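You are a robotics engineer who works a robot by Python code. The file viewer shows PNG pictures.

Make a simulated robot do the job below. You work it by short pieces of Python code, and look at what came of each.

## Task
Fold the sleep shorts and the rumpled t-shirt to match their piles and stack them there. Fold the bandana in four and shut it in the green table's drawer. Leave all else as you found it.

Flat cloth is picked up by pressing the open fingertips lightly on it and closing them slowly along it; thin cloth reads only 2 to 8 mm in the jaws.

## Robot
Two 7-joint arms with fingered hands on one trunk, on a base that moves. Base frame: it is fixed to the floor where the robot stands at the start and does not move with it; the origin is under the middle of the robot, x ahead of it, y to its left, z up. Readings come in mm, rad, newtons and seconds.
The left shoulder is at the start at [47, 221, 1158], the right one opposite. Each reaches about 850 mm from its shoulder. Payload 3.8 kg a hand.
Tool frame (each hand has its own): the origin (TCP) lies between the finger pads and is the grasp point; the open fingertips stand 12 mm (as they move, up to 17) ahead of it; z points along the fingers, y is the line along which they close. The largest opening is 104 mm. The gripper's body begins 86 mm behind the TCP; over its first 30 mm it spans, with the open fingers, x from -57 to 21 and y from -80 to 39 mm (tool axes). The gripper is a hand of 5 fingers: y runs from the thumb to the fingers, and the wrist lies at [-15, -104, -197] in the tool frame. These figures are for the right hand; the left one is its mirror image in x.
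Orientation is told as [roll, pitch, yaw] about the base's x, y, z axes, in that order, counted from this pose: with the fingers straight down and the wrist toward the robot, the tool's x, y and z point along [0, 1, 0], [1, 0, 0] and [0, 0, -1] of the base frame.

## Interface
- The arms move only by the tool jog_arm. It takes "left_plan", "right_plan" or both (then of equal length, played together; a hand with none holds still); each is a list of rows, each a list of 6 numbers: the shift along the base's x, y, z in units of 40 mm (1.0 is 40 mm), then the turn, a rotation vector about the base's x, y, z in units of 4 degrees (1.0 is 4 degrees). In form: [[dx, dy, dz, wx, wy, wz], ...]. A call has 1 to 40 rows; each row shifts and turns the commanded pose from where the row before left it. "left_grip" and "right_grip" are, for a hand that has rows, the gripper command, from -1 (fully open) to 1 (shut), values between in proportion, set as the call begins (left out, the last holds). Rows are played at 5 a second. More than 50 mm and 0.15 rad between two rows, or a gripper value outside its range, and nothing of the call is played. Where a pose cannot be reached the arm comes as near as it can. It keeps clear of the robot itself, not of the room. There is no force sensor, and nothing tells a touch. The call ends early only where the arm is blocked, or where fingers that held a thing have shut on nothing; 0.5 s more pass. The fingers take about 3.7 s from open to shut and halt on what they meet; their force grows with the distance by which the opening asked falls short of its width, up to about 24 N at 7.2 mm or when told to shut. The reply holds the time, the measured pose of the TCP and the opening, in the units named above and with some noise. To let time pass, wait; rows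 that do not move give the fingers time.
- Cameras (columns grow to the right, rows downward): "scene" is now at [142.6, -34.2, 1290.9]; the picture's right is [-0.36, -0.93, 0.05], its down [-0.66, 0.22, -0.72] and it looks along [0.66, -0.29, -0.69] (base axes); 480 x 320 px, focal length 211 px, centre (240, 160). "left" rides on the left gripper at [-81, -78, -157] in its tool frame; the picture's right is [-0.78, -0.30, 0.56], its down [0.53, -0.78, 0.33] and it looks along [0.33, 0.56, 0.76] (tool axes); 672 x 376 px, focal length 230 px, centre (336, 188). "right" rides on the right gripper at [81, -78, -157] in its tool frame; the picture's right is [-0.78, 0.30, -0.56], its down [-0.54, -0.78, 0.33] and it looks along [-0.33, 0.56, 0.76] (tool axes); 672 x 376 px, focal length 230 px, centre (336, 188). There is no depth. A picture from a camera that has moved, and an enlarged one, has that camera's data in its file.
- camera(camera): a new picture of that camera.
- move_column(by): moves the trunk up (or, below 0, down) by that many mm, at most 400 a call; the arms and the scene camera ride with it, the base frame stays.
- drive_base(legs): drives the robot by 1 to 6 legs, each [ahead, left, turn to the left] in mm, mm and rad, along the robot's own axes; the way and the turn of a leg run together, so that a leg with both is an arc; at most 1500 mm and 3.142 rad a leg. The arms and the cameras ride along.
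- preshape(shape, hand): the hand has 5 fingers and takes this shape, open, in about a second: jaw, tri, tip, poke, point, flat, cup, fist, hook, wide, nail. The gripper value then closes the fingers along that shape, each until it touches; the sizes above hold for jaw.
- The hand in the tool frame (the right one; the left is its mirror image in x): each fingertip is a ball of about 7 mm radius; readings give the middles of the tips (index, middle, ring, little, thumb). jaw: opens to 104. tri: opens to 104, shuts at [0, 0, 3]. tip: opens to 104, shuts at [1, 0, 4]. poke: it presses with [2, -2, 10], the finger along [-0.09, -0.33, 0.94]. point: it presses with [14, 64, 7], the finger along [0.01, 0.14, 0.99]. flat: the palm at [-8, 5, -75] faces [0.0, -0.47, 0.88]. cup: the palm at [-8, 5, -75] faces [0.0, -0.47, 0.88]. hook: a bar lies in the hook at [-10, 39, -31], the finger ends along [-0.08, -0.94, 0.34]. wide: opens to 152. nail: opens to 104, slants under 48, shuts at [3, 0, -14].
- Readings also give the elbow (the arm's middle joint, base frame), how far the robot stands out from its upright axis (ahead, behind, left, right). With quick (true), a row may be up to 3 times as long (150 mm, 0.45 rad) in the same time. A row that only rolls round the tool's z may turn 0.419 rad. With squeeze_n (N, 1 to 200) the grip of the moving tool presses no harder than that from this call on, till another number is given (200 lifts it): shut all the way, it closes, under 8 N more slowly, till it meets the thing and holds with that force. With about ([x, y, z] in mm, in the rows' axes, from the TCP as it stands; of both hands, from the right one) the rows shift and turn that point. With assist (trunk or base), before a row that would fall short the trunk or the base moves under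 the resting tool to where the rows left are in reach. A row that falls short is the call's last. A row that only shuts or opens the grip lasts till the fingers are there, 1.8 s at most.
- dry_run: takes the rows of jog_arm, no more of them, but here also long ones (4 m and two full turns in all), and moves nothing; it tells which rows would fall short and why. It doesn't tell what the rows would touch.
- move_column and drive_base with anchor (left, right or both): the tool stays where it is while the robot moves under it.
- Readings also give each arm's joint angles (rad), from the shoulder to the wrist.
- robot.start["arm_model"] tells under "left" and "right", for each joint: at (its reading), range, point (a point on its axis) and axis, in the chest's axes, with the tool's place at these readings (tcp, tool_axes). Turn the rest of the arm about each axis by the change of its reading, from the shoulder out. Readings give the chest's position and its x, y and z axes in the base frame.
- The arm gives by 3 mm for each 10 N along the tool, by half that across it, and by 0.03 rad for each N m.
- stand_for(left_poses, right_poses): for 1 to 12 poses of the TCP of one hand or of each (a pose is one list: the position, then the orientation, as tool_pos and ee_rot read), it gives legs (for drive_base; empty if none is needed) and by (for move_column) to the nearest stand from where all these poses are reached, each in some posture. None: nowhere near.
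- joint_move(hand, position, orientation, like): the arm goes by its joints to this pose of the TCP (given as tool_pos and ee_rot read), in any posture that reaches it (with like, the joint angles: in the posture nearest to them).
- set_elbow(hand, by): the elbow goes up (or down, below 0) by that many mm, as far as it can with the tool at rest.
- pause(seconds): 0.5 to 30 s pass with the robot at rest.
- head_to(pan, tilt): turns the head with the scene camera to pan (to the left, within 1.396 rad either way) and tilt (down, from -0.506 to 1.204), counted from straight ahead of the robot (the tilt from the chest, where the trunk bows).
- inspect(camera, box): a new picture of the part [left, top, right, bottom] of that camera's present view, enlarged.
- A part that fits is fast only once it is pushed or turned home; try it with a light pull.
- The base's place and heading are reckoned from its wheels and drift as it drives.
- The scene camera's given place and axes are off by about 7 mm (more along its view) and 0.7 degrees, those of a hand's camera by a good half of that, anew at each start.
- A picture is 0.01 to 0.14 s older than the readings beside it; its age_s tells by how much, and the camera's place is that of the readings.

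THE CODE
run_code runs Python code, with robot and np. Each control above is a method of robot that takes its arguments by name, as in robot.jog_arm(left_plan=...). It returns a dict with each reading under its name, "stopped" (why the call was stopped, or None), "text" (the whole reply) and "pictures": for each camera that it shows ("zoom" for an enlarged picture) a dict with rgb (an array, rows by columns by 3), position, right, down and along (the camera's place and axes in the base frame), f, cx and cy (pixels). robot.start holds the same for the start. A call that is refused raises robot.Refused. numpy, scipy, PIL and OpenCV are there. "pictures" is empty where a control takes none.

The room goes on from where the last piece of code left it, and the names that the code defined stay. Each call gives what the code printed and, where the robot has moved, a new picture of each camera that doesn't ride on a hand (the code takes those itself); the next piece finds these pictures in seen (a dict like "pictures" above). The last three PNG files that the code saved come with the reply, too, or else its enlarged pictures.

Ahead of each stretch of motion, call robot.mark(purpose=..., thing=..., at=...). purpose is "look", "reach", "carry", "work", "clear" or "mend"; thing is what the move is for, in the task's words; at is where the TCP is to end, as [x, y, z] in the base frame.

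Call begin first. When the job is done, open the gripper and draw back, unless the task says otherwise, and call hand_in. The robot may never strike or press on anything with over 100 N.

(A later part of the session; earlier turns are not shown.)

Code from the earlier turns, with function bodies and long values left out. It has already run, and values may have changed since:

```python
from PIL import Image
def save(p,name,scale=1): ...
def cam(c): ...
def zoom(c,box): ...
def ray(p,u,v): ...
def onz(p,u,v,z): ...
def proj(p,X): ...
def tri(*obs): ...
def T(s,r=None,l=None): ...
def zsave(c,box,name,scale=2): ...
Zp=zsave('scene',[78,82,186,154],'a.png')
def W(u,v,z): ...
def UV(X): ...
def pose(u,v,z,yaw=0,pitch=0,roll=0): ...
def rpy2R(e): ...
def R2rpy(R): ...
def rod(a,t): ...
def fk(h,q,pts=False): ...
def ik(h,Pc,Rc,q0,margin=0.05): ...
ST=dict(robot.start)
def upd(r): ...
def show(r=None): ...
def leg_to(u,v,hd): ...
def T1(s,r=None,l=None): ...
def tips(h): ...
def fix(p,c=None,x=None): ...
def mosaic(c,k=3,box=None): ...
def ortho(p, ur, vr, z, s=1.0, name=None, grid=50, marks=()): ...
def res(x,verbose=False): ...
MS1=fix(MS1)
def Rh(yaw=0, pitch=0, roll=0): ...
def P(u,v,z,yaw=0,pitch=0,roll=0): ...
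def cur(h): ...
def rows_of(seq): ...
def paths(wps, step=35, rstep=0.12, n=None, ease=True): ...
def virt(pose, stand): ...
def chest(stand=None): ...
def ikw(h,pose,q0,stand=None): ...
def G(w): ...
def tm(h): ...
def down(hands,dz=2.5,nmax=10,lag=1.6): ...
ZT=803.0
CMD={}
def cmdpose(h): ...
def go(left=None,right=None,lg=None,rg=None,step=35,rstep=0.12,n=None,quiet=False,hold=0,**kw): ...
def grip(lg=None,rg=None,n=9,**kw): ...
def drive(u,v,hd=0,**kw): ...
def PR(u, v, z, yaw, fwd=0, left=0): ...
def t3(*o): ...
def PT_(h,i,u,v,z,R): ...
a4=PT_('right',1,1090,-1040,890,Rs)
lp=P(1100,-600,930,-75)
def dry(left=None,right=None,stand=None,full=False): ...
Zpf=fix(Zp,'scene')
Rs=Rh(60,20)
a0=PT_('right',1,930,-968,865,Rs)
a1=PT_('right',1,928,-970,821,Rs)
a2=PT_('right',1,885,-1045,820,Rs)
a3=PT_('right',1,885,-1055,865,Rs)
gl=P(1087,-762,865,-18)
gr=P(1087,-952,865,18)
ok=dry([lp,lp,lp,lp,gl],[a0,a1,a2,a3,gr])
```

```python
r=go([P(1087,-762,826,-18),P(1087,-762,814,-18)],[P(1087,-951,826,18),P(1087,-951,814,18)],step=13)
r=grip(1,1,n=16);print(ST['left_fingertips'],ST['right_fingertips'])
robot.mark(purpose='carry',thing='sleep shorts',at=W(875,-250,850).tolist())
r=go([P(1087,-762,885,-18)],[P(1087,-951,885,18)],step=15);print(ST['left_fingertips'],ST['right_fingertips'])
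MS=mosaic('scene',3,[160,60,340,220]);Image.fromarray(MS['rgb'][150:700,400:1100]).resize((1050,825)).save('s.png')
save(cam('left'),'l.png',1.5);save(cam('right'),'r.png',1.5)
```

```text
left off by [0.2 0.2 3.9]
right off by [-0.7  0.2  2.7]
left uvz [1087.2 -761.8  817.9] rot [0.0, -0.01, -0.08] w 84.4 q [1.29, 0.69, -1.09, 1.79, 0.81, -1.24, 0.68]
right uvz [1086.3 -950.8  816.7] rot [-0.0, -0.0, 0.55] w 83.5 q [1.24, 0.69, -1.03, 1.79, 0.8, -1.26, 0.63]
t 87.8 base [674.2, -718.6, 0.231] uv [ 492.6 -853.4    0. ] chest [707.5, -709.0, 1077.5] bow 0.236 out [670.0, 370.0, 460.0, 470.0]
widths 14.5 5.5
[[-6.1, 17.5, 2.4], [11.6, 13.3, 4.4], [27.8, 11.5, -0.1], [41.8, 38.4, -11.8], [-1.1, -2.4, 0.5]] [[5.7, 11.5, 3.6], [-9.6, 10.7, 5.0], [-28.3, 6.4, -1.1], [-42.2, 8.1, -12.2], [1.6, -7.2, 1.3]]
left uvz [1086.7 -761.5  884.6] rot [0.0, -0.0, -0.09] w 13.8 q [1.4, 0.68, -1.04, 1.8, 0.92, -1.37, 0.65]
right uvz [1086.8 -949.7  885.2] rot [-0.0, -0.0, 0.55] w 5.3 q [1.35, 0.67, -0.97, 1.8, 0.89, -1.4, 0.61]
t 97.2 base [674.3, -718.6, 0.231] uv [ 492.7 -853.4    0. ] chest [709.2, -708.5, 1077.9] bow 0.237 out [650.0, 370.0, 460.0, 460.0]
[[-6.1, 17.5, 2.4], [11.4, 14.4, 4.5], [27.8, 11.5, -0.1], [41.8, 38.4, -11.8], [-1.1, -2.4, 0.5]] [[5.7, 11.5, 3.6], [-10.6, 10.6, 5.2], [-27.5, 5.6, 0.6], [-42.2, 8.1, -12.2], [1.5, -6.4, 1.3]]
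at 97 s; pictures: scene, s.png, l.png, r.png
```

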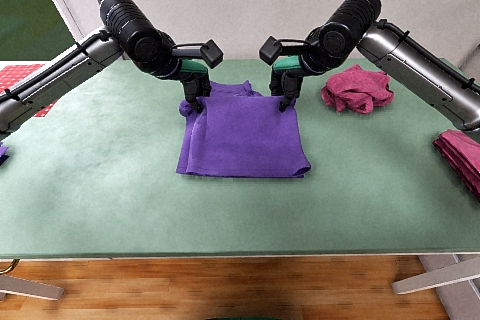

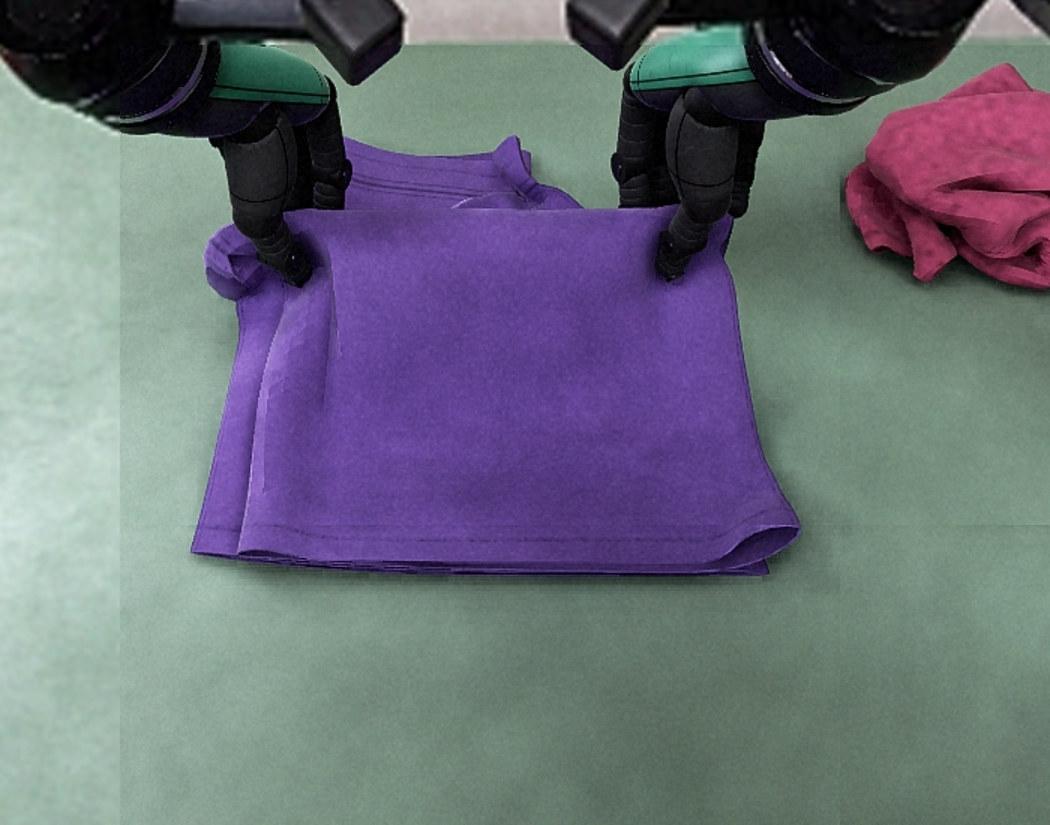

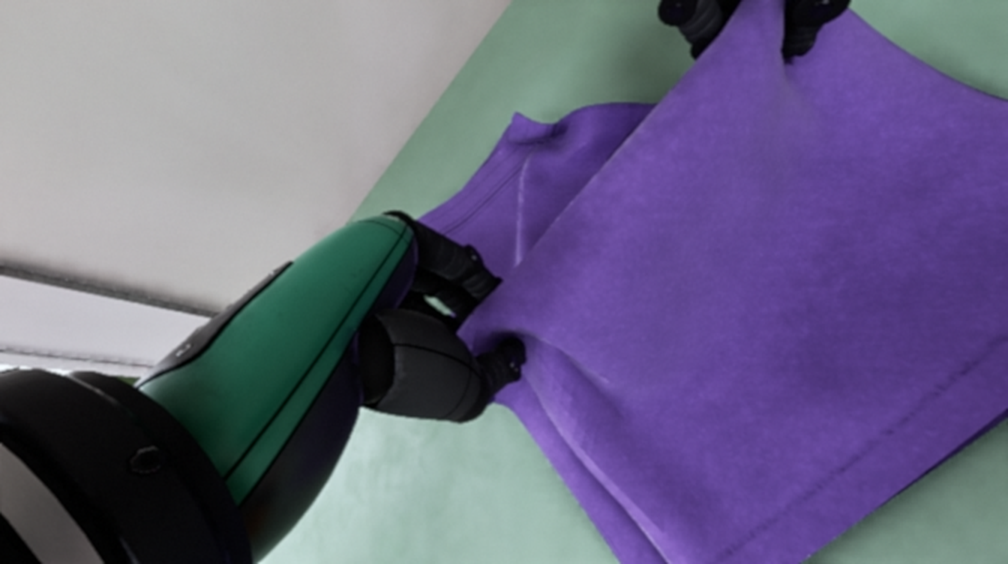

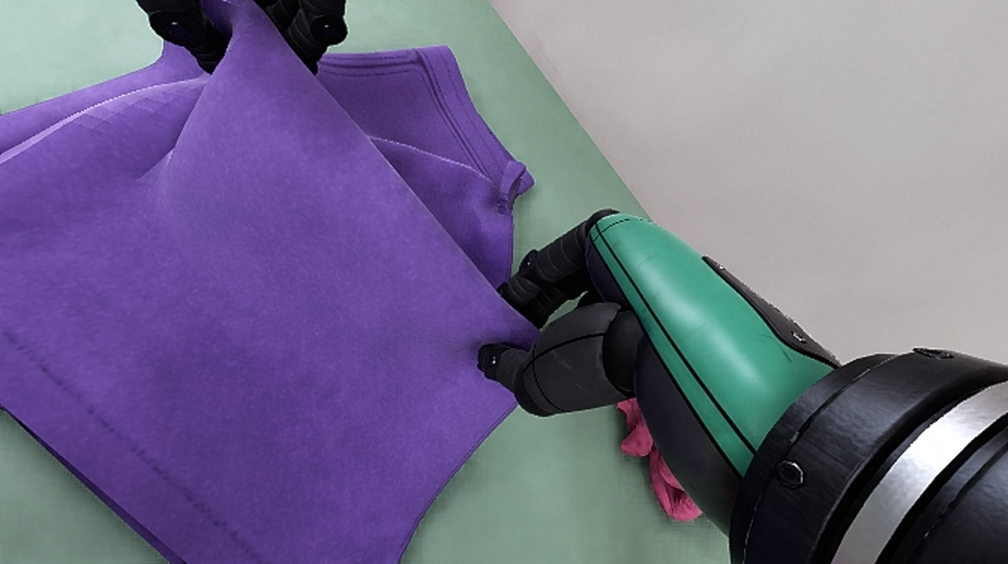

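```python
r=upd(robot.move_column(by=130));CMD.clear();show(r)
r=go([P(1087,-761,1090,-18,-15)],[P(1087,-951,1090,18,-15)],step=25)
MS=mosaic('scene',2);save(MS,'s.png')
save(cam('left'),'l.png',1.5);save(cam('right'),'r.png',1.5)
```

```text
left uvz [1087.1 -762.4 1010.8] rot [-0.0, 0.01, -0.08] w 13.8 q [1.07, 0.46, -0.78, 1.59, 0.73, -1.44, 0.43]
right uvz [1087.3 -950.9 1012.2] rot [0.0, 0.0, 0.54] w 5.3 q [1.05, 0.46, -0.74, 1.6, 0.72, -1.45, 0.4]
t 99.3 base [674.2, -718.6, 0.231] uv [ 492.6 -853.4    0. ] chest [665.8, -718.6, 1214.0] bow 0.079 out [650.0, 370.0, 410.0, 410.0]
left off by [-0.4  1.1  2.8]
right off by [-0.7  1.4  1.8]
left uvz [1086.6 -759.9 1092.8] rot [0.0, -0.27, -0.09] w 13.8 q [1.05, 0.55, -0.69, 1.81, 0.66, -1.36, 0.49]
right uvz [1086.3 -949.6 1091.8] rot [0.0, -0.26, 0.55] w 5.3 q [1.03, 0.54, -0.65, 1.81, 0.66, -1.37, 0.46]
t 101.0 base [674.3, -718.6, 0.231] uv [ 492.7 -853.4    0. ] chest [665.3, -719.0, 1213.9] bow 0.079 out [650.0, 370.0, 430.0, 430.0]
at 104 s; pictures: scene, s.png, l.png, r.png
```

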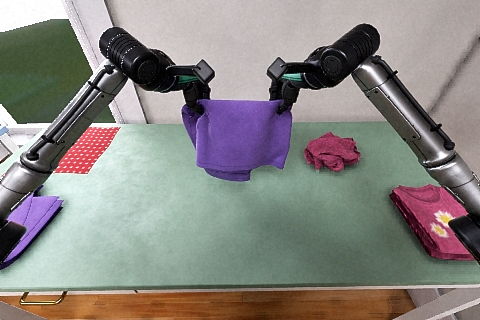

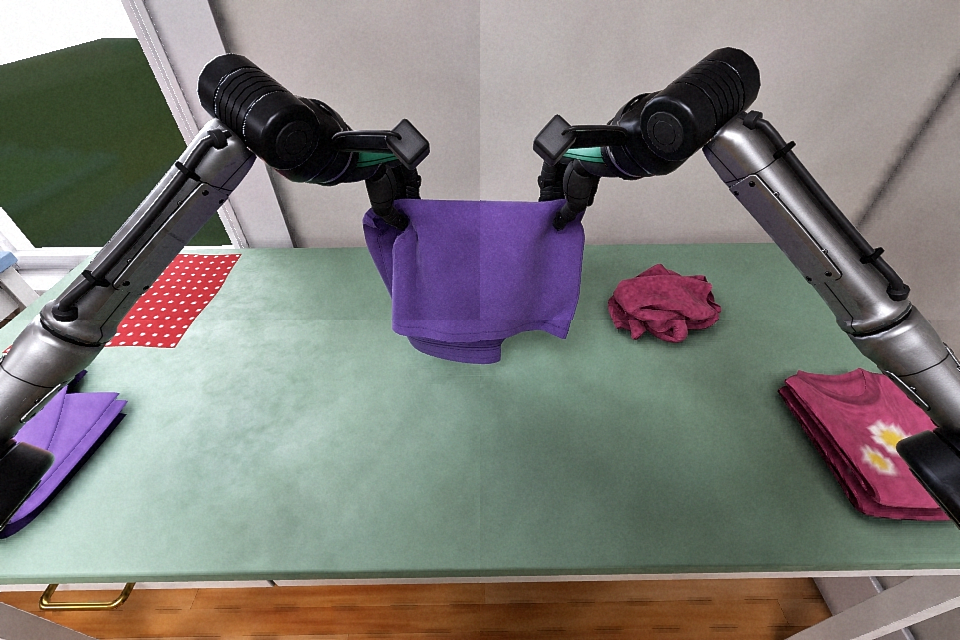

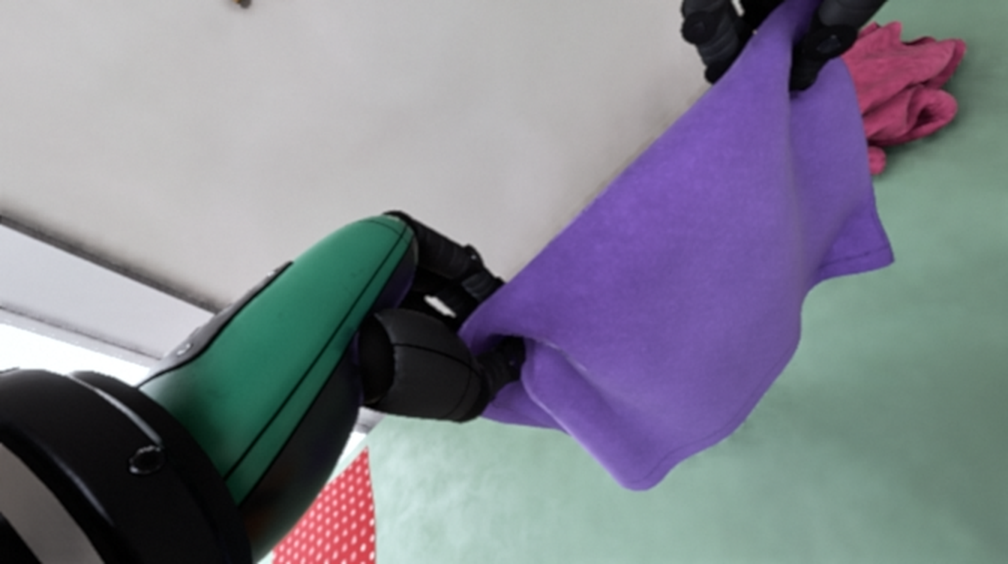

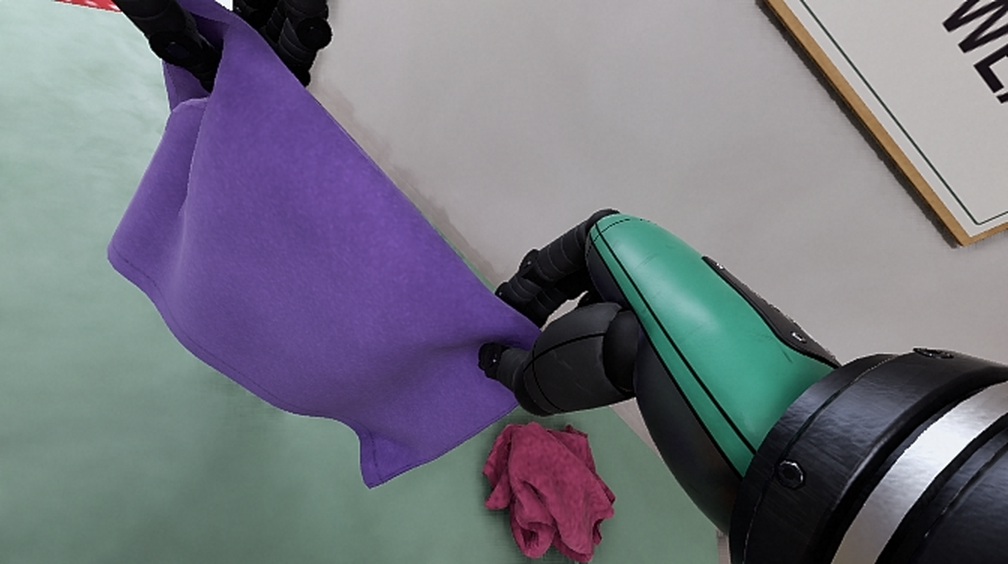

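```python
MSp=mosaic('scene',4,[290,120,480,270]);_=ortho(MSp,(780,1450),(-1650,-1050),ZT+40,.7,'o.png',50)
r=drive(470,-153,0)
r=upd(robot.head_to(pan=0,tilt=0.85))
MS=mosaic('scene',3);save(MS,'s.png')
_=ortho(MS,(760,1220),(-400,100),ZT+28,.6,'a.png',50)
```

```text
left uvz [1066.   -54.6 1093.4] rot [0.0, -0.27, -0.09] w 13.8 q [1.06, 0.54, -0.69, 1.81, 0.66, -1.36, 0.49]
right uvz [1065.6 -244.4 1092.4] rot [0.0, -0.26, 0.55] w 5.3 q [1.03, 0.54, -0.65, 1.81, 0.66, -1.37, 0.45]
t 109.0 base [492.5, -36.6, 0.222] uv [ 471.2 -147.9    0. ] chest [483.3, -35.3, 1214.0] bow 0.079 out [650.0, 360.0, 430.0, 430.0]
at 111 s; pictures: scene, o.png, s.png, a.png
```

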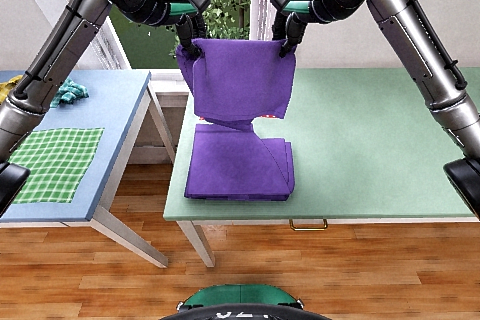

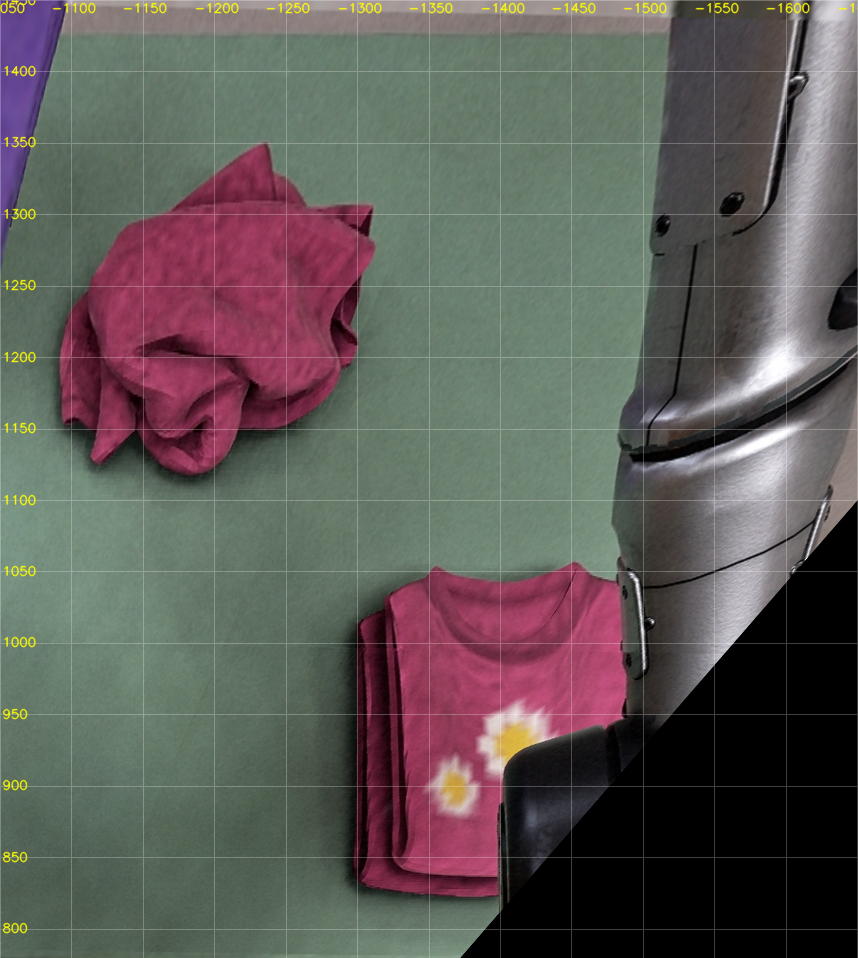

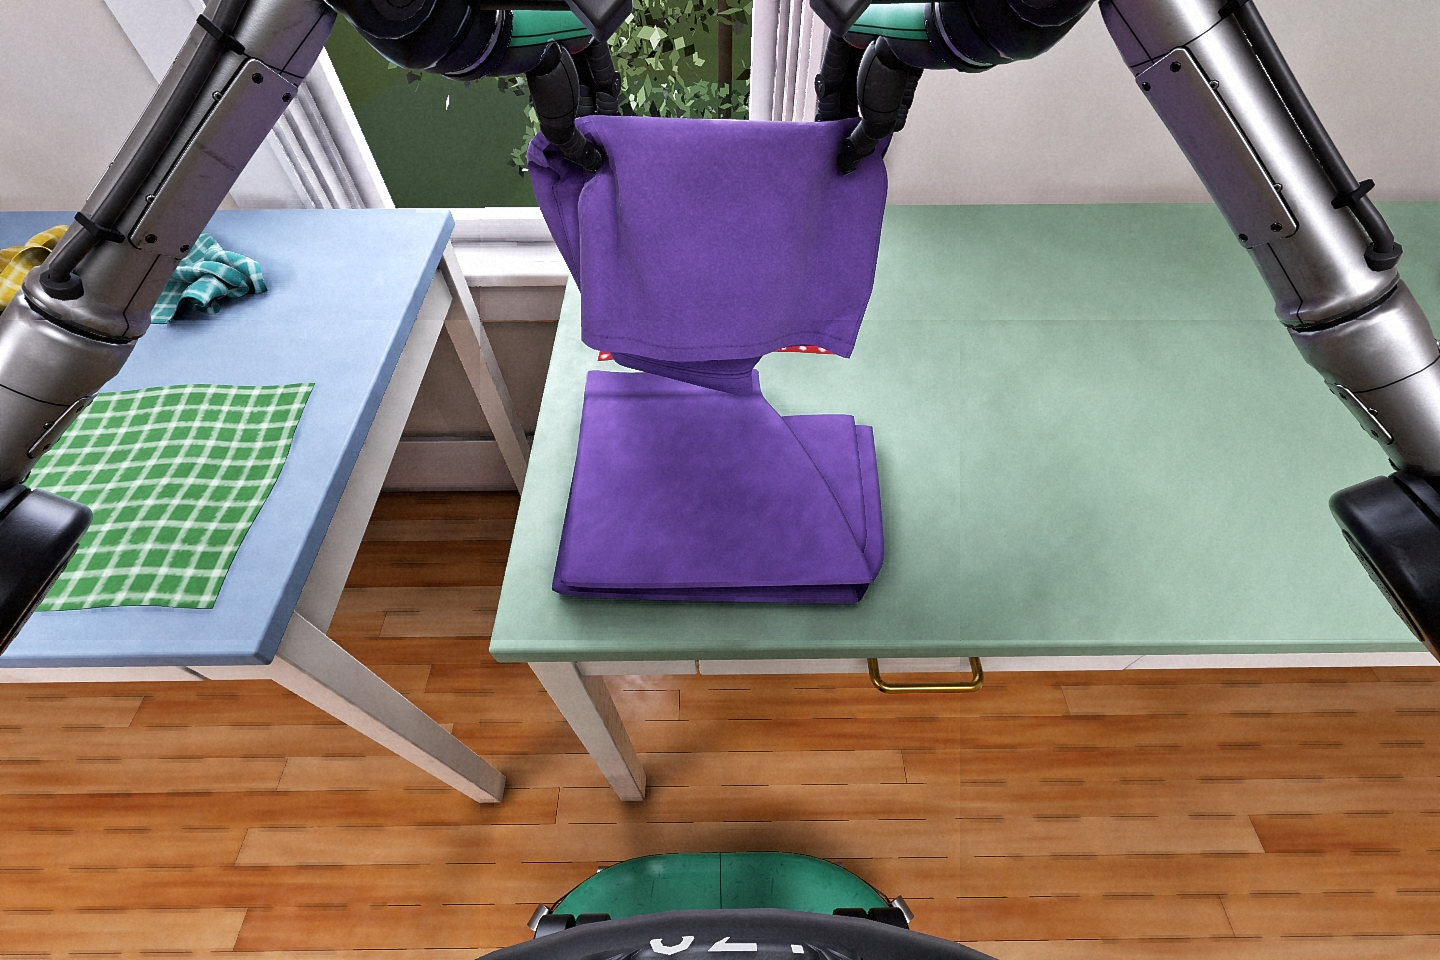

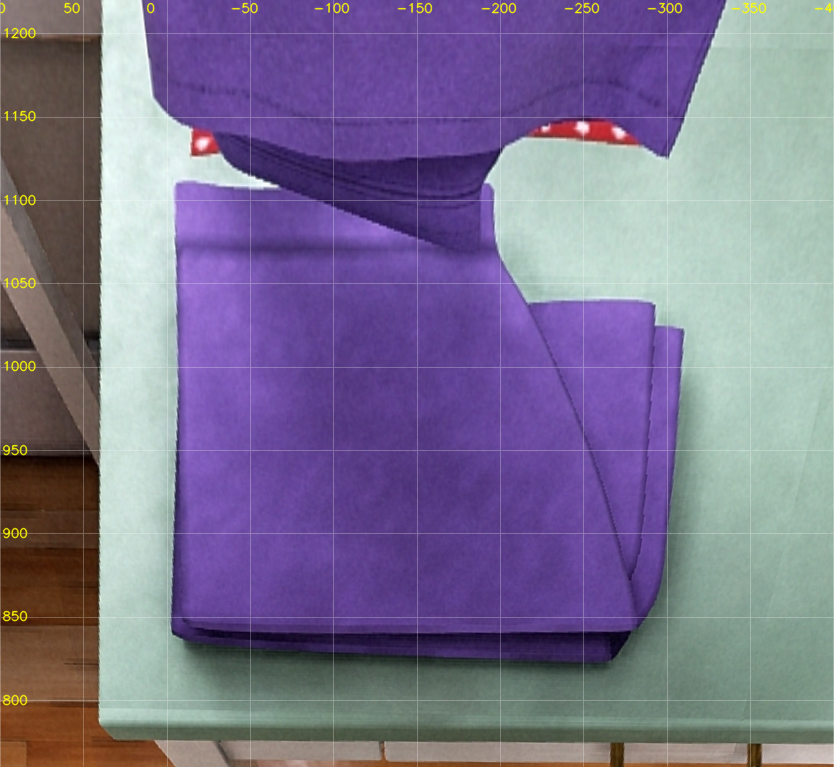

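```python
def LR(u,z,pitch,yaw=12,vl=-53,vr=-245): return P(u,vl,z,-yaw,pitch),P(u,vr,z,yaw,pitch)
seq=[LR(1100,1090,-35,13),LR(1050,1035,-40),LR(990,985,-40),LR(928,918,-40),LR(886,858,-40)]
ok=dry([a[0] for a in seq],[a[1] for a in seq])
print(UV(onz(MS,850,357,925)),UV(onz(MS,583,342,925)),UV(onz(MS,750,393,845)))
if ok:
    r=go([seq[0][0]],[seq[0][1]],step=20,rstep=.07,quiet=True)
    r=go([a[0] for a in seq[1:3]],[a[1] for a in seq[1:3]],step=22)
    MS=mosaic('scene',3,[160,50,320,210]);Image.fromarray(MS['rgb'][100:700,400:1040]).resize((960,900)).save('s.png')
    save(cam('left'),'l.png',1.5);save(cam('right'),'r.png',1.5)
```

```text
every row is in reach
[1025.7 -271.9  925. ] [1050.9  -22.6  925. ] [1059.4 -183.8  845. ]
left uvz [989.5 -53.1 984.9] rot [0.0, -0.7, 0.01] w 13.8 q [0.34, 0.71, -0.67, 2.22, -0.22, -0.89, 0.95]
right uvz [ 988.5 -243.9  984.8] rot [0.0, -0.7, 0.44] w 3.9 q [0.29, 0.68, -0.61, 2.23, -0.21, -0.87, 0.89]
t 115.0 base [492.5, -36.6, 0.222] uv [ 471.2 -147.9    0. ] chest [482.7, -35.7, 1214.5] bow 0.078 out [560.0, 360.0, 470.0, 460.0]
at 115 s; pictures: scene, s.png, l.png, r.png
```

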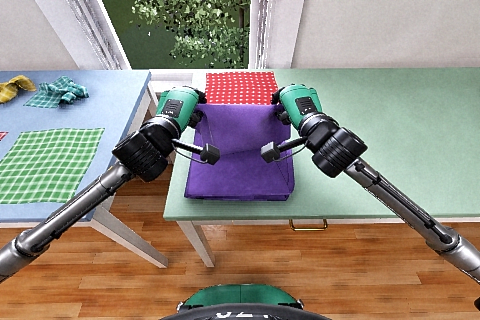

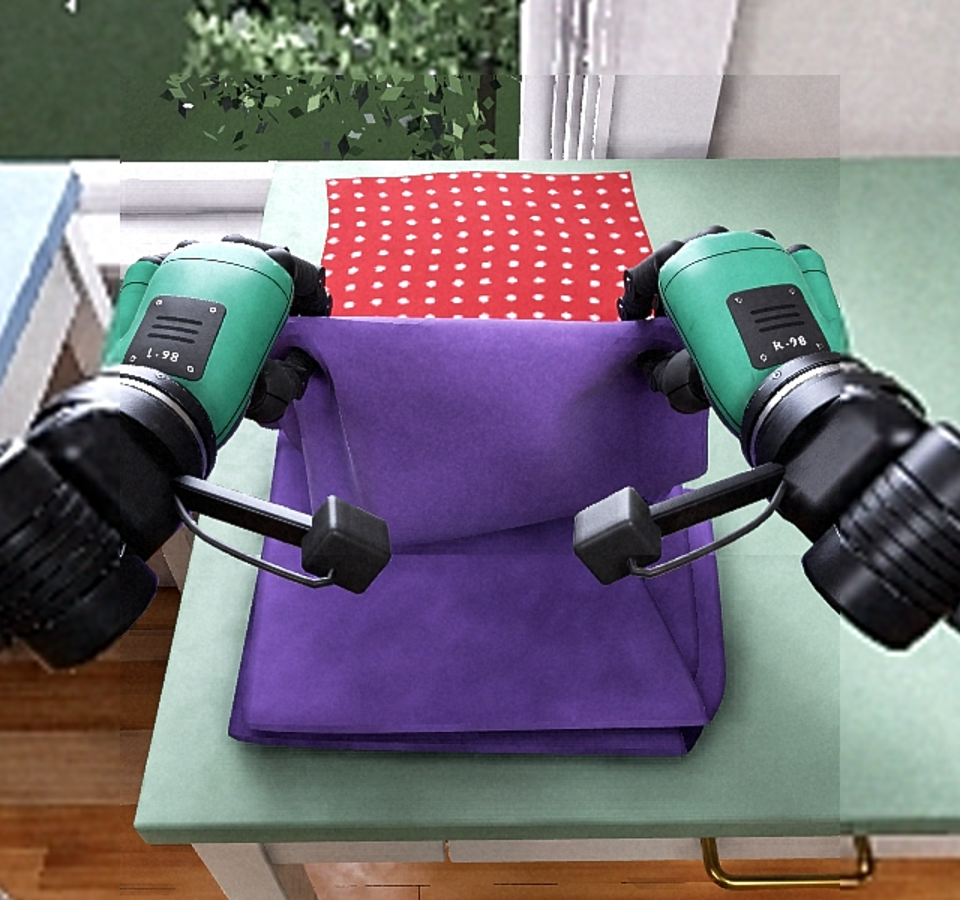

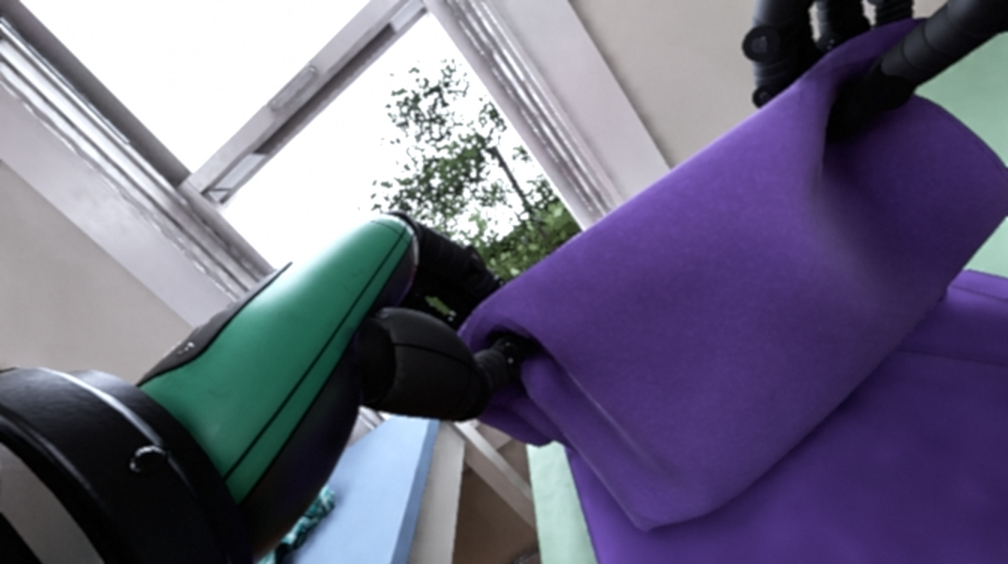

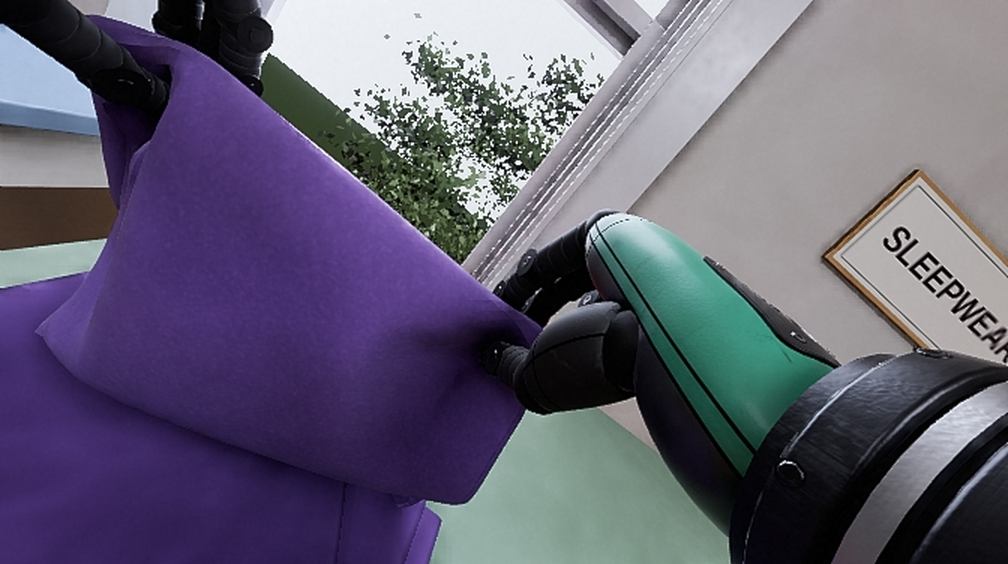

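```python
seq2=[LR(925,925,-40),LR(884,860,-40)]
r=go([a[0] for a in seq2],[a[1] for a in seq2],step=20)
MS=mosaic('scene',3,[160,80,320,230]);_=ortho(MS,(760,1220),(-400,100),ZT+42,.6,'a.png',50)
save(cam('left'),'l.png',1.5);save(cam('right'),'r.png',1.5)
```

```text
left uvz [883.1 -53.5 860.2] rot [0.0, -0.7, 0.02] w 13.8 q [-0.16, 0.71, -0.68, 2.22, -0.89, -0.7, 1.32]
right uvz [ 882.7 -244.3  860.9] rot [-0.0, -0.7, 0.45] w 3.9 q [-0.24, 0.66, -0.59, 2.22, -0.86, -0.62, 1.25]
t 117.7 base [492.5, -36.6, 0.222] uv [ 471.2 -147.9    0. ] chest [482.9, -36.0, 1213.7] bow 0.078 out [450.0, 360.0, 470.0, 460.0]
at 121 s; pictures: scene, a.png, l.png, r.png
```

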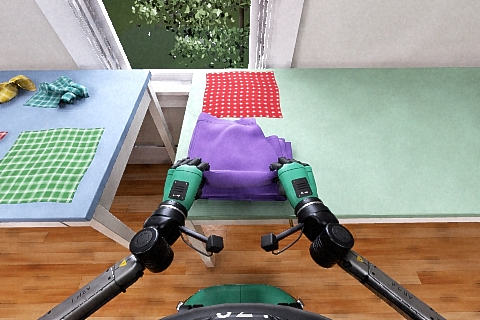

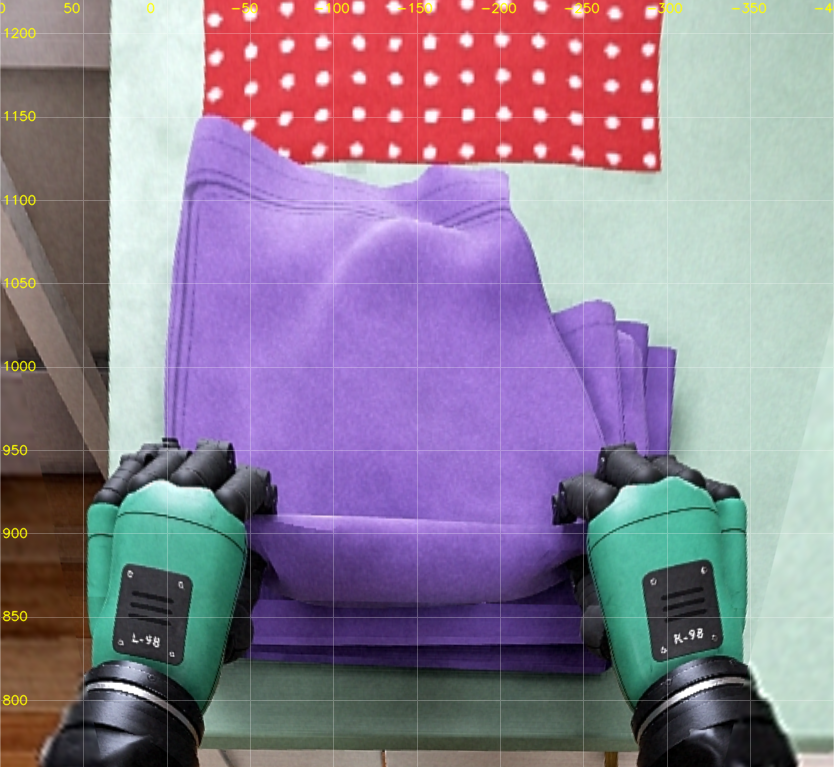

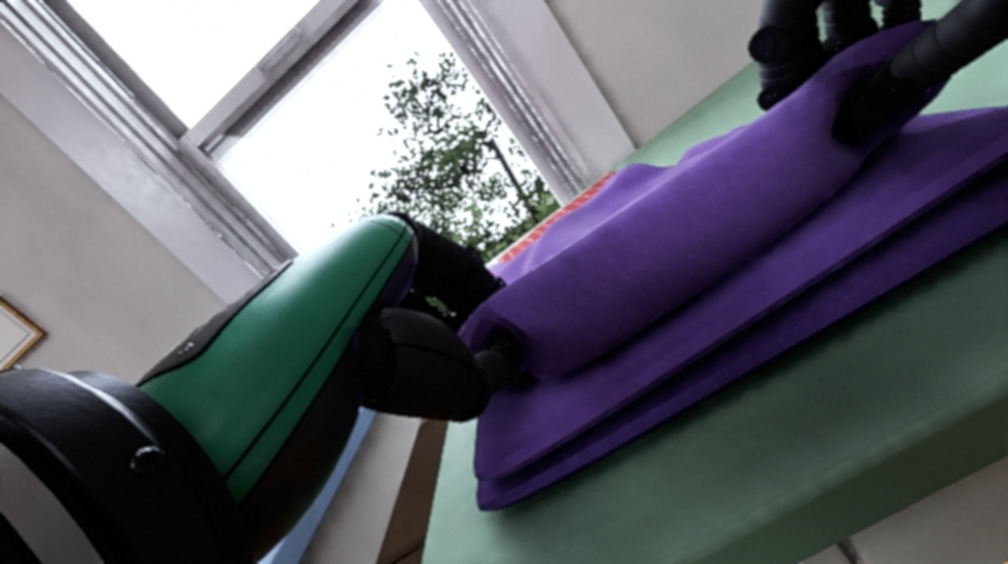

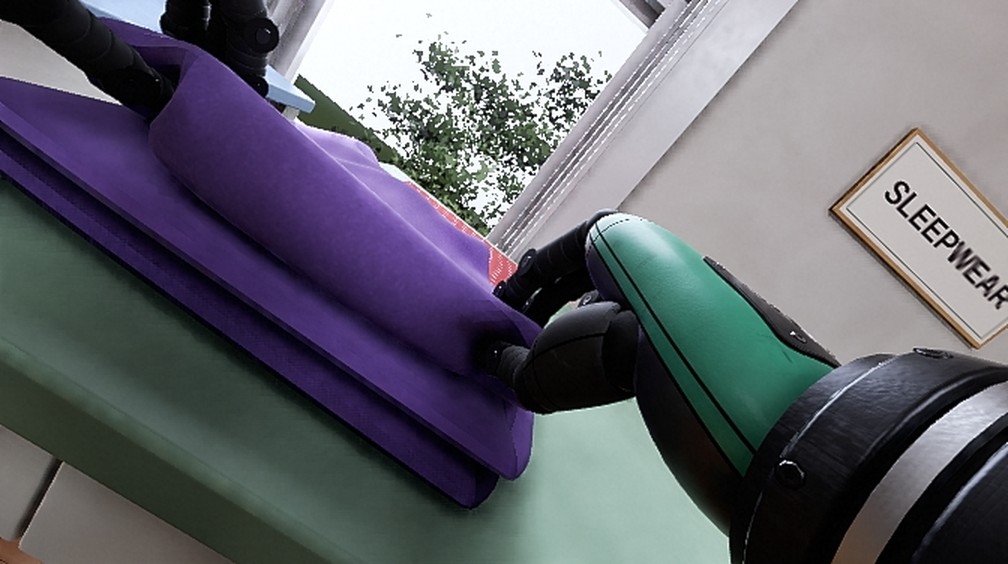

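```python
seq3=[LR(868,853,-52,10,-55,-247)]
out=[LR(858,866,-52,10,-55,-247),LR(825,885,-48,10,-50,-252),LR(830,960,-25,10,0,-330)]
ok=dry([a[0] for a in seq3+out],[a[1] for a in seq3+out])
if ok:
    r=go([seq3[0][0]],[seq3[0][1]],step=8,rstep=.06,quiet=True)
    robot.mark(purpose='clear',thing='sleep shorts',at=W(830,-330,960).tolist())
    r=go([out[0][0]],[out[0][1]],lg=G(50),rg=G(50),n=8,quiet=True)
    r=go([a[0] for a in out[1:]],[a[1] for a in out[1:]],step=20)
    MS=mosaic('scene',4,[170,90,310,230]);_=ortho(MS,(760,1220),(-400,100),ZT+42,.55,'a.png',50)
    save(mosaic('left',2),'l.png');save(mosaic('right',2),'r.png')
```

```text
left hand would fall short: row 4 (row 4: joint 4 at its end (1 is at the shoulder); short by 56.0 mm and 0.244 rad; the last pose is in reach with the trunk moved by 100.0 mm; with assist the robot looks for a place from which the rows are in reach)
right hand would fall short: row 4 (row 4: joint 4 at its end (1 is at the shoulder); short by 69.0 mm and 0.262 rad; the last pose is in reach with the trunk moved by 100.0 mm; with assist the robot looks for a place from which the rows are in reach)
at 123 s; pictures: scene
```

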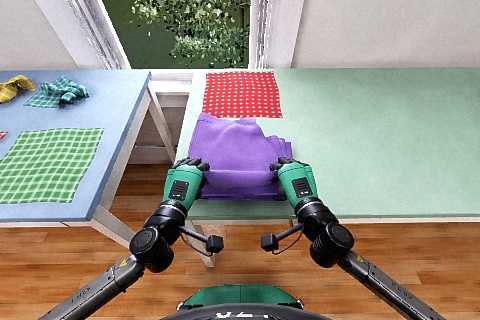

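```python
out=[LR(858,866,-52,10,-55,-247),LR(828,885,-48,12,-50,-252),LR(850,930,-35,22,-30,-275),LR(920,990,-15,30,10,-330)]
ok=dry([a[0] for a in seq3+out],[a[1] for a in seq3+out])
if ok:
    r=go([seq3[0][0]],[seq3[0][1]],step=8,rstep=.06,quiet=True)
    robot.mark(purpose='clear',thing='sleep shorts',at=W(920,-330,990).tolist())
    r=go([out[0][0]],[out[0][1]],lg=G(50),rg=G(50),n=8,quiet=True)
    r=go([a[0] for a in out[1:]],[a[1] for a in out[1:]],step=22)
    MS=mosaic('scene',4,[170,90,310,230]);_=ortho(MS,(760,1220),(-400,100),ZT+42,.55,'a.png',50)
    save(mosaic('left',2),'l.png');save(mosaic('right',2),'r.png')
```

```text
left hand would fall short: row 4, 5 (row 4: joint 4 at its end (1 is at the shoulder); short by 5.0 mm and 0.017 rad; another posture of the arm reaches the last pose; with assist the robot looks for a place from which the rows are in reach)
right hand would fall short: row 4 (row 4: joint 4 at its end (1 is at the shoulder); short by 4.0 mm and 0.017 rad; another posture of the arm reaches the last pose; with assist the robot looks for a place from which the rows are in reach)
at 123 s; pictures: scene
```

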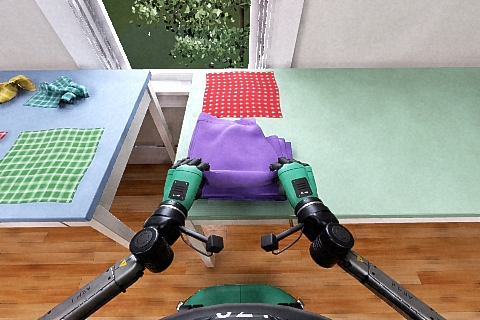

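```python
out=[LR(858,866,-52,10,-55,-247),LR(835,885,-50,12,-50,-252),LR(875,925,-40,20,-35,-270),LR(970,990,-20,30,10,-330)]
ok=dry([a[0] for a in seq3+out],[a[1] for a in seq3+out])
if ok:
    r=go([seq3[0][0]],[seq3[0][1]],step=8,rstep=.06,quiet=True)
    robot.mark(purpose='clear',thing='sleep shorts',at=W(970,-330,990).tolist())
    r=go([out[0][0]],[out[0][1]],lg=G(50),rg=G(50),n=8,quiet=True)
    r=go([a[0] for a in out[1:]],[a[1] for a in out[1:]],step=22)
    MS=mosaic('scene',4,[170,90,310,230]);_=ortho(MS,(760,1220),(-400,100),ZT+42,.55,'a.png',50)
    save(mosaic('left',2),'l.png');save(mosaic('right',2),'r.png')
```

```text
every row is in reach
right off by [-1.3  1.6  0.7]
left uvz [969.6  10.4 990.1] rot [-0.0, -0.35, -0.3] w 51.1 q [0.69, 1.16, -0.75, 2.18, 0.84, -0.75, 0.49]
right uvz [ 970.2 -329.3  990. ] rot [0.0, -0.35, 0.76] w 49.9 q [0.65, 1.23, -0.71, 2.16, 0.94, -0.69, 0.4]
t 130.3 base [492.5, -36.6, 0.222] uv [ 471.2 -147.9    0. ] chest [483.2, -36.1, 1213.5] bow 0.079 out [560.0, 360.0, 560.0, 570.0]
at 130 s; pictures: scene, a.png, l.png, r.png
```

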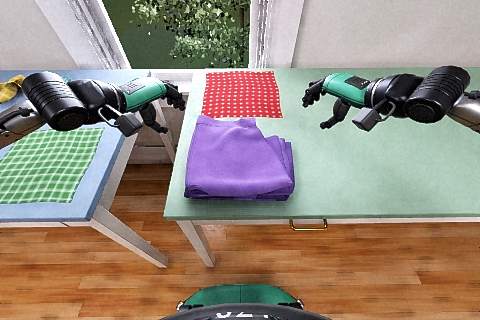

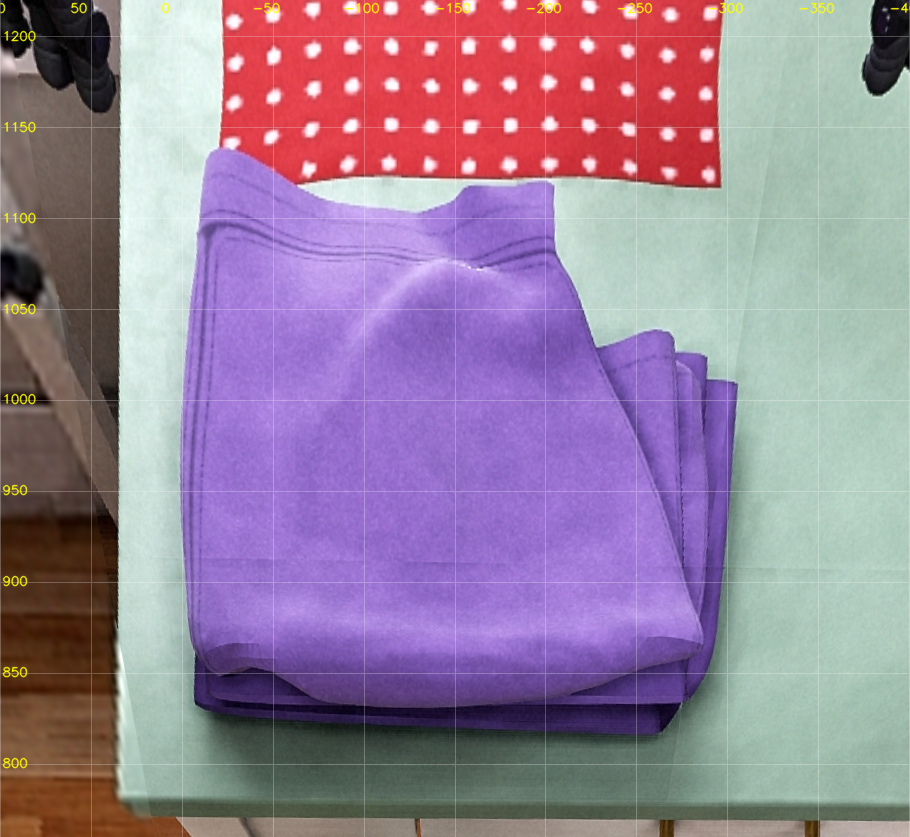

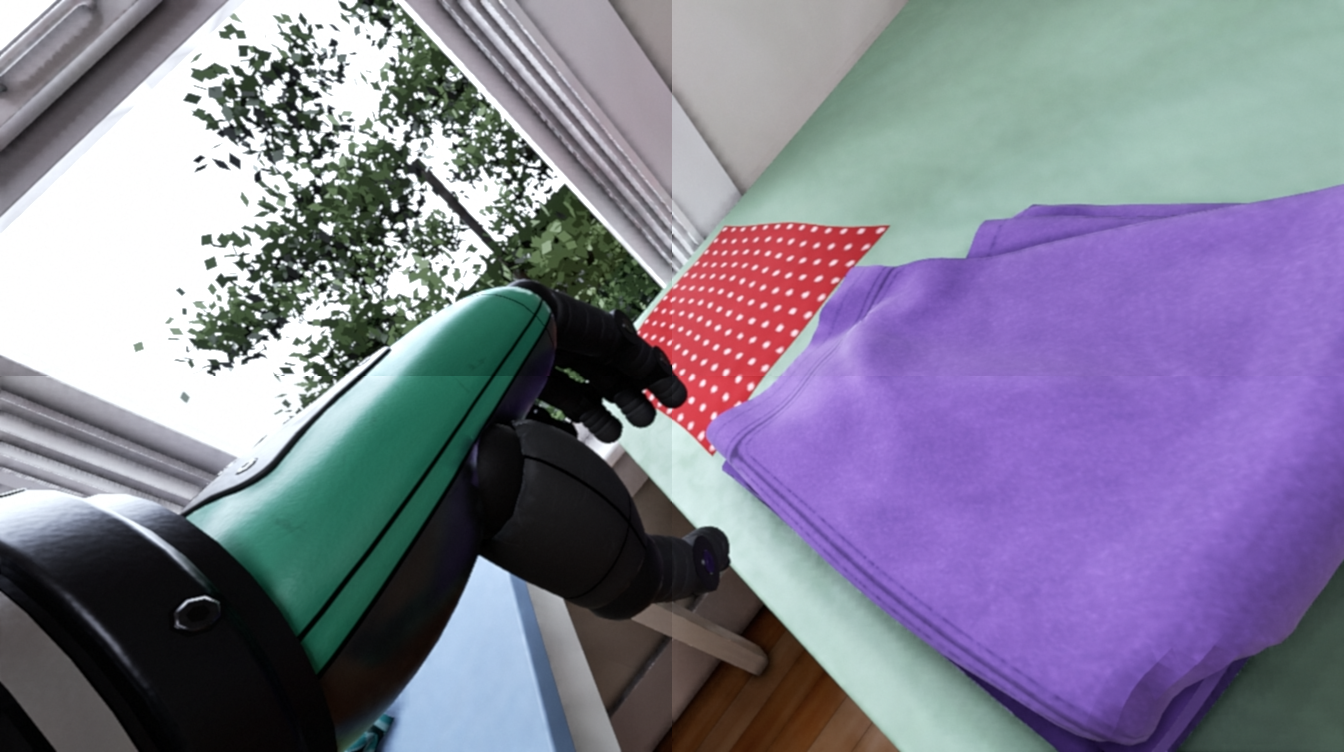

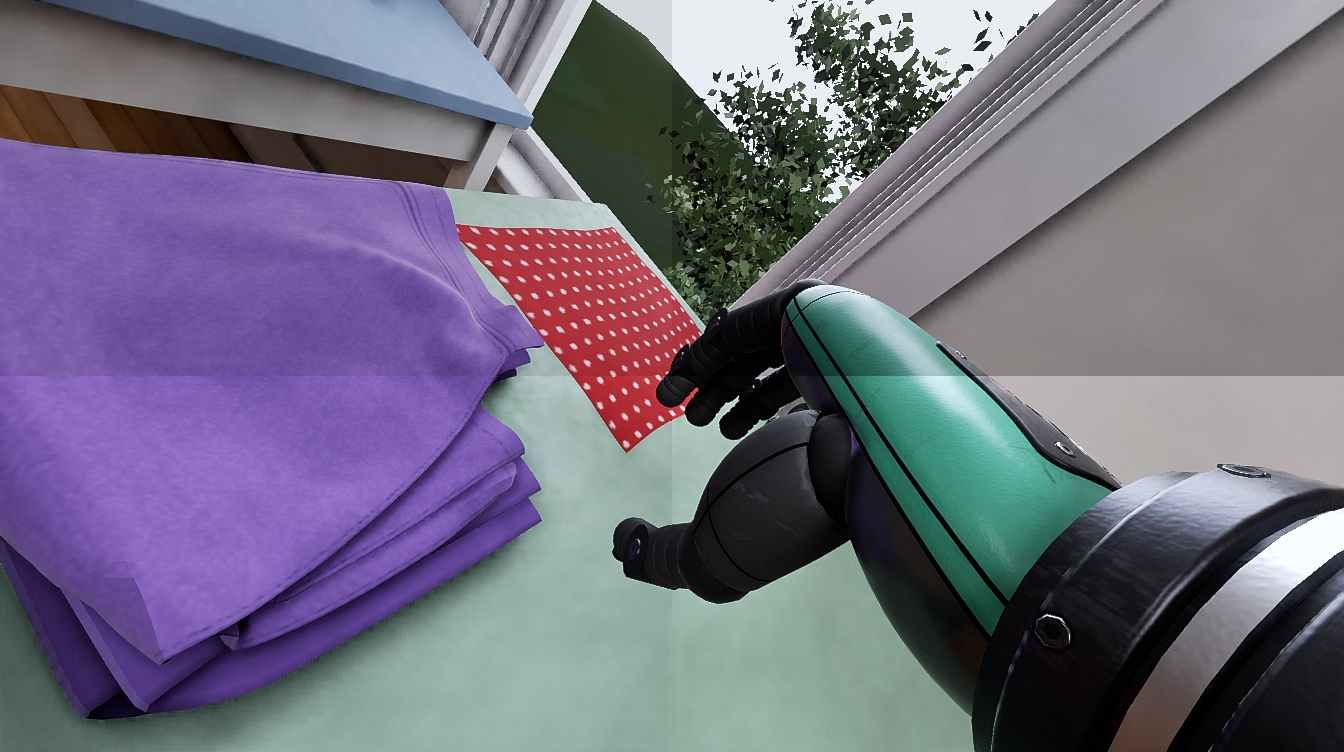

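```python
MR=mosaic('right',2);ML=mosaic('left',2)
def sp(p,u,v,z): a=proj(p,W(u,v,z));return (p,a[0],a[1])
print('fold right top',t3(sp(MS,864,-286,ZT+42),(MR,160,662)))
print('waist right',t3(sp(MS,1119,-204,ZT+42),(MR,543,346),(ML,853,267)))
print('pile fold right',t3(sp(MS,834,-278,ZT+42),(MR,146,711)))
print('bandana FR',t3(sp(MS,1117,-296,ZT+42),(MR,627,453),(ML,889,226)))
print('waist left',t3(sp(MS,1137,-16,ZT+42),(MR,447,188),(ML,706,430)))
z=zsave('scene',[180,150,305,215],'a.png')
```

```text
fold right top (array([ 842.6, -276.3,  880.6]), array([2. , 4.8]))
waist right (array([1099.3, -199.4,  860.8]), array([3.8, 2.7, 1.8]))
pile fold right (array([ 838.4, -280.9,  835.7]), array([0.8, 2. ]))
bandana FR (array([1166. , -308.9,  799.3]), array([1.7, 0.9, 0.7]))
waist left (array([1123.8,  -16.6,  857.9]), array([3.5, 3.9, 3.7]))
at 130 s; pictures: a.png
```

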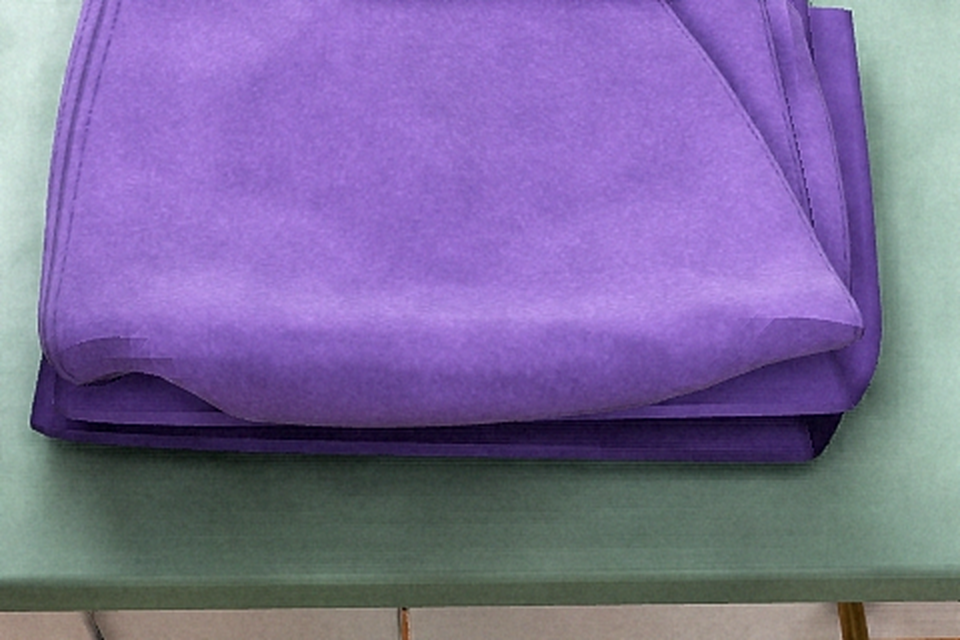

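```python
robot.mark(purpose='work',thing='sleep shorts',at=W(890,-230,800).tolist())
r=upd(robot.preshape(shape='flat',hand='left'));r=upd(robot.preshape(shape='flat',hand='right'))
print(r['text'])
nrm=np.array([0,-.47,.88]);print(np.array(ST['right_fingertips'])@nrm,np.array([-8,5,-75])@nrm)
def palm(h,u,v,z,yaw,pitch=-28):
    R=Rh(yaw,pitch);return (W(u,v,z)-R@np.array([8 if h=='left' else -8,5,-75]),R)
dry([palm('left',850,-45,930,-30),palm('left',850,-45,855,-30)],[palm('right',850,-245,930,30),palm('right',850,-245,855,30)],full=True)
save(cam('right'),'r.png')
```

```text
time: 132.1
left_tool_pos: [941.8, 231.4, 990.7]
left_ee_rot: [-0.002, -0.351, -0.295]
left_grip_width: 95.9
left_shape: flat
left_fingertips: [[-11.3, 96.0, -23.5], [10.6, 105.9, -18.3], [32.1, 98.2, -24.1], [55.4, 76.3, -38.3], [-40.4, 57.3, -47.8]]
left_joint angles: [0.691, 1.164, -0.75, 2.183, 0.836, -0.754, 0.492]
left_elbow: [506.0, 462.9, 1113.0]
right_tool_pos: [1019.5, -99.5, 990.2]
right_ee_rot: [0.0, -0.351, 0.758]
right_grip_width: 95.9
right_shape: flat
right_fingertips: [[11.2, 94.0, -22.0], [-10.9, 104.5, -16.8], [-33.4, 94.2, -20.7], [-53.6, 70.7, -32.4], [44.8, 52.8, -44.4]]
right_joint angles: [0.649, 1.232, -0.707, 2.161, 0.937, -0.684, 0.405]
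right_elbow: [711.0, -487.0, 1125.9]
trunk travel left (down, up): [-285.0, 171.0]
robot x, y, heading: [492.5, -36.6, 0.222]
stands out: [600.0, 360.0, 560.0, 570.0]
chest position: [483.1, -36.1, 1213.5]
chest axes: [[0.9715, 0.2236, -0.0787], [-0.2243, 0.9745, 0.0], [0.0767, 0.0177, 0.9969]]
head pan, tilt: [0.0, 0.85]
[-63.5 -63.9 -62.5 -61.7 -63.9] -68.35
every row is in reach
left fingertips at the last pose, as now bent (base frame): [[932.0, 100.0, 853.0], [949.0, 119.0, 853.0], [946.0, 143.0, 854.0], [929.0, 171.0, 856.0], [880.0, 86.0, 855.0]]
right fingertips at the last pose, as now bent (base frame): [[946.0, 40.0, 850.0], [969.0, 31.0, 850.0], [977.0, 8.0, 849.0], [972.0, -24.0, 848.0], [888.0, 32.0, 852.0]]
at 132 s; pictures: scene, r.png
```

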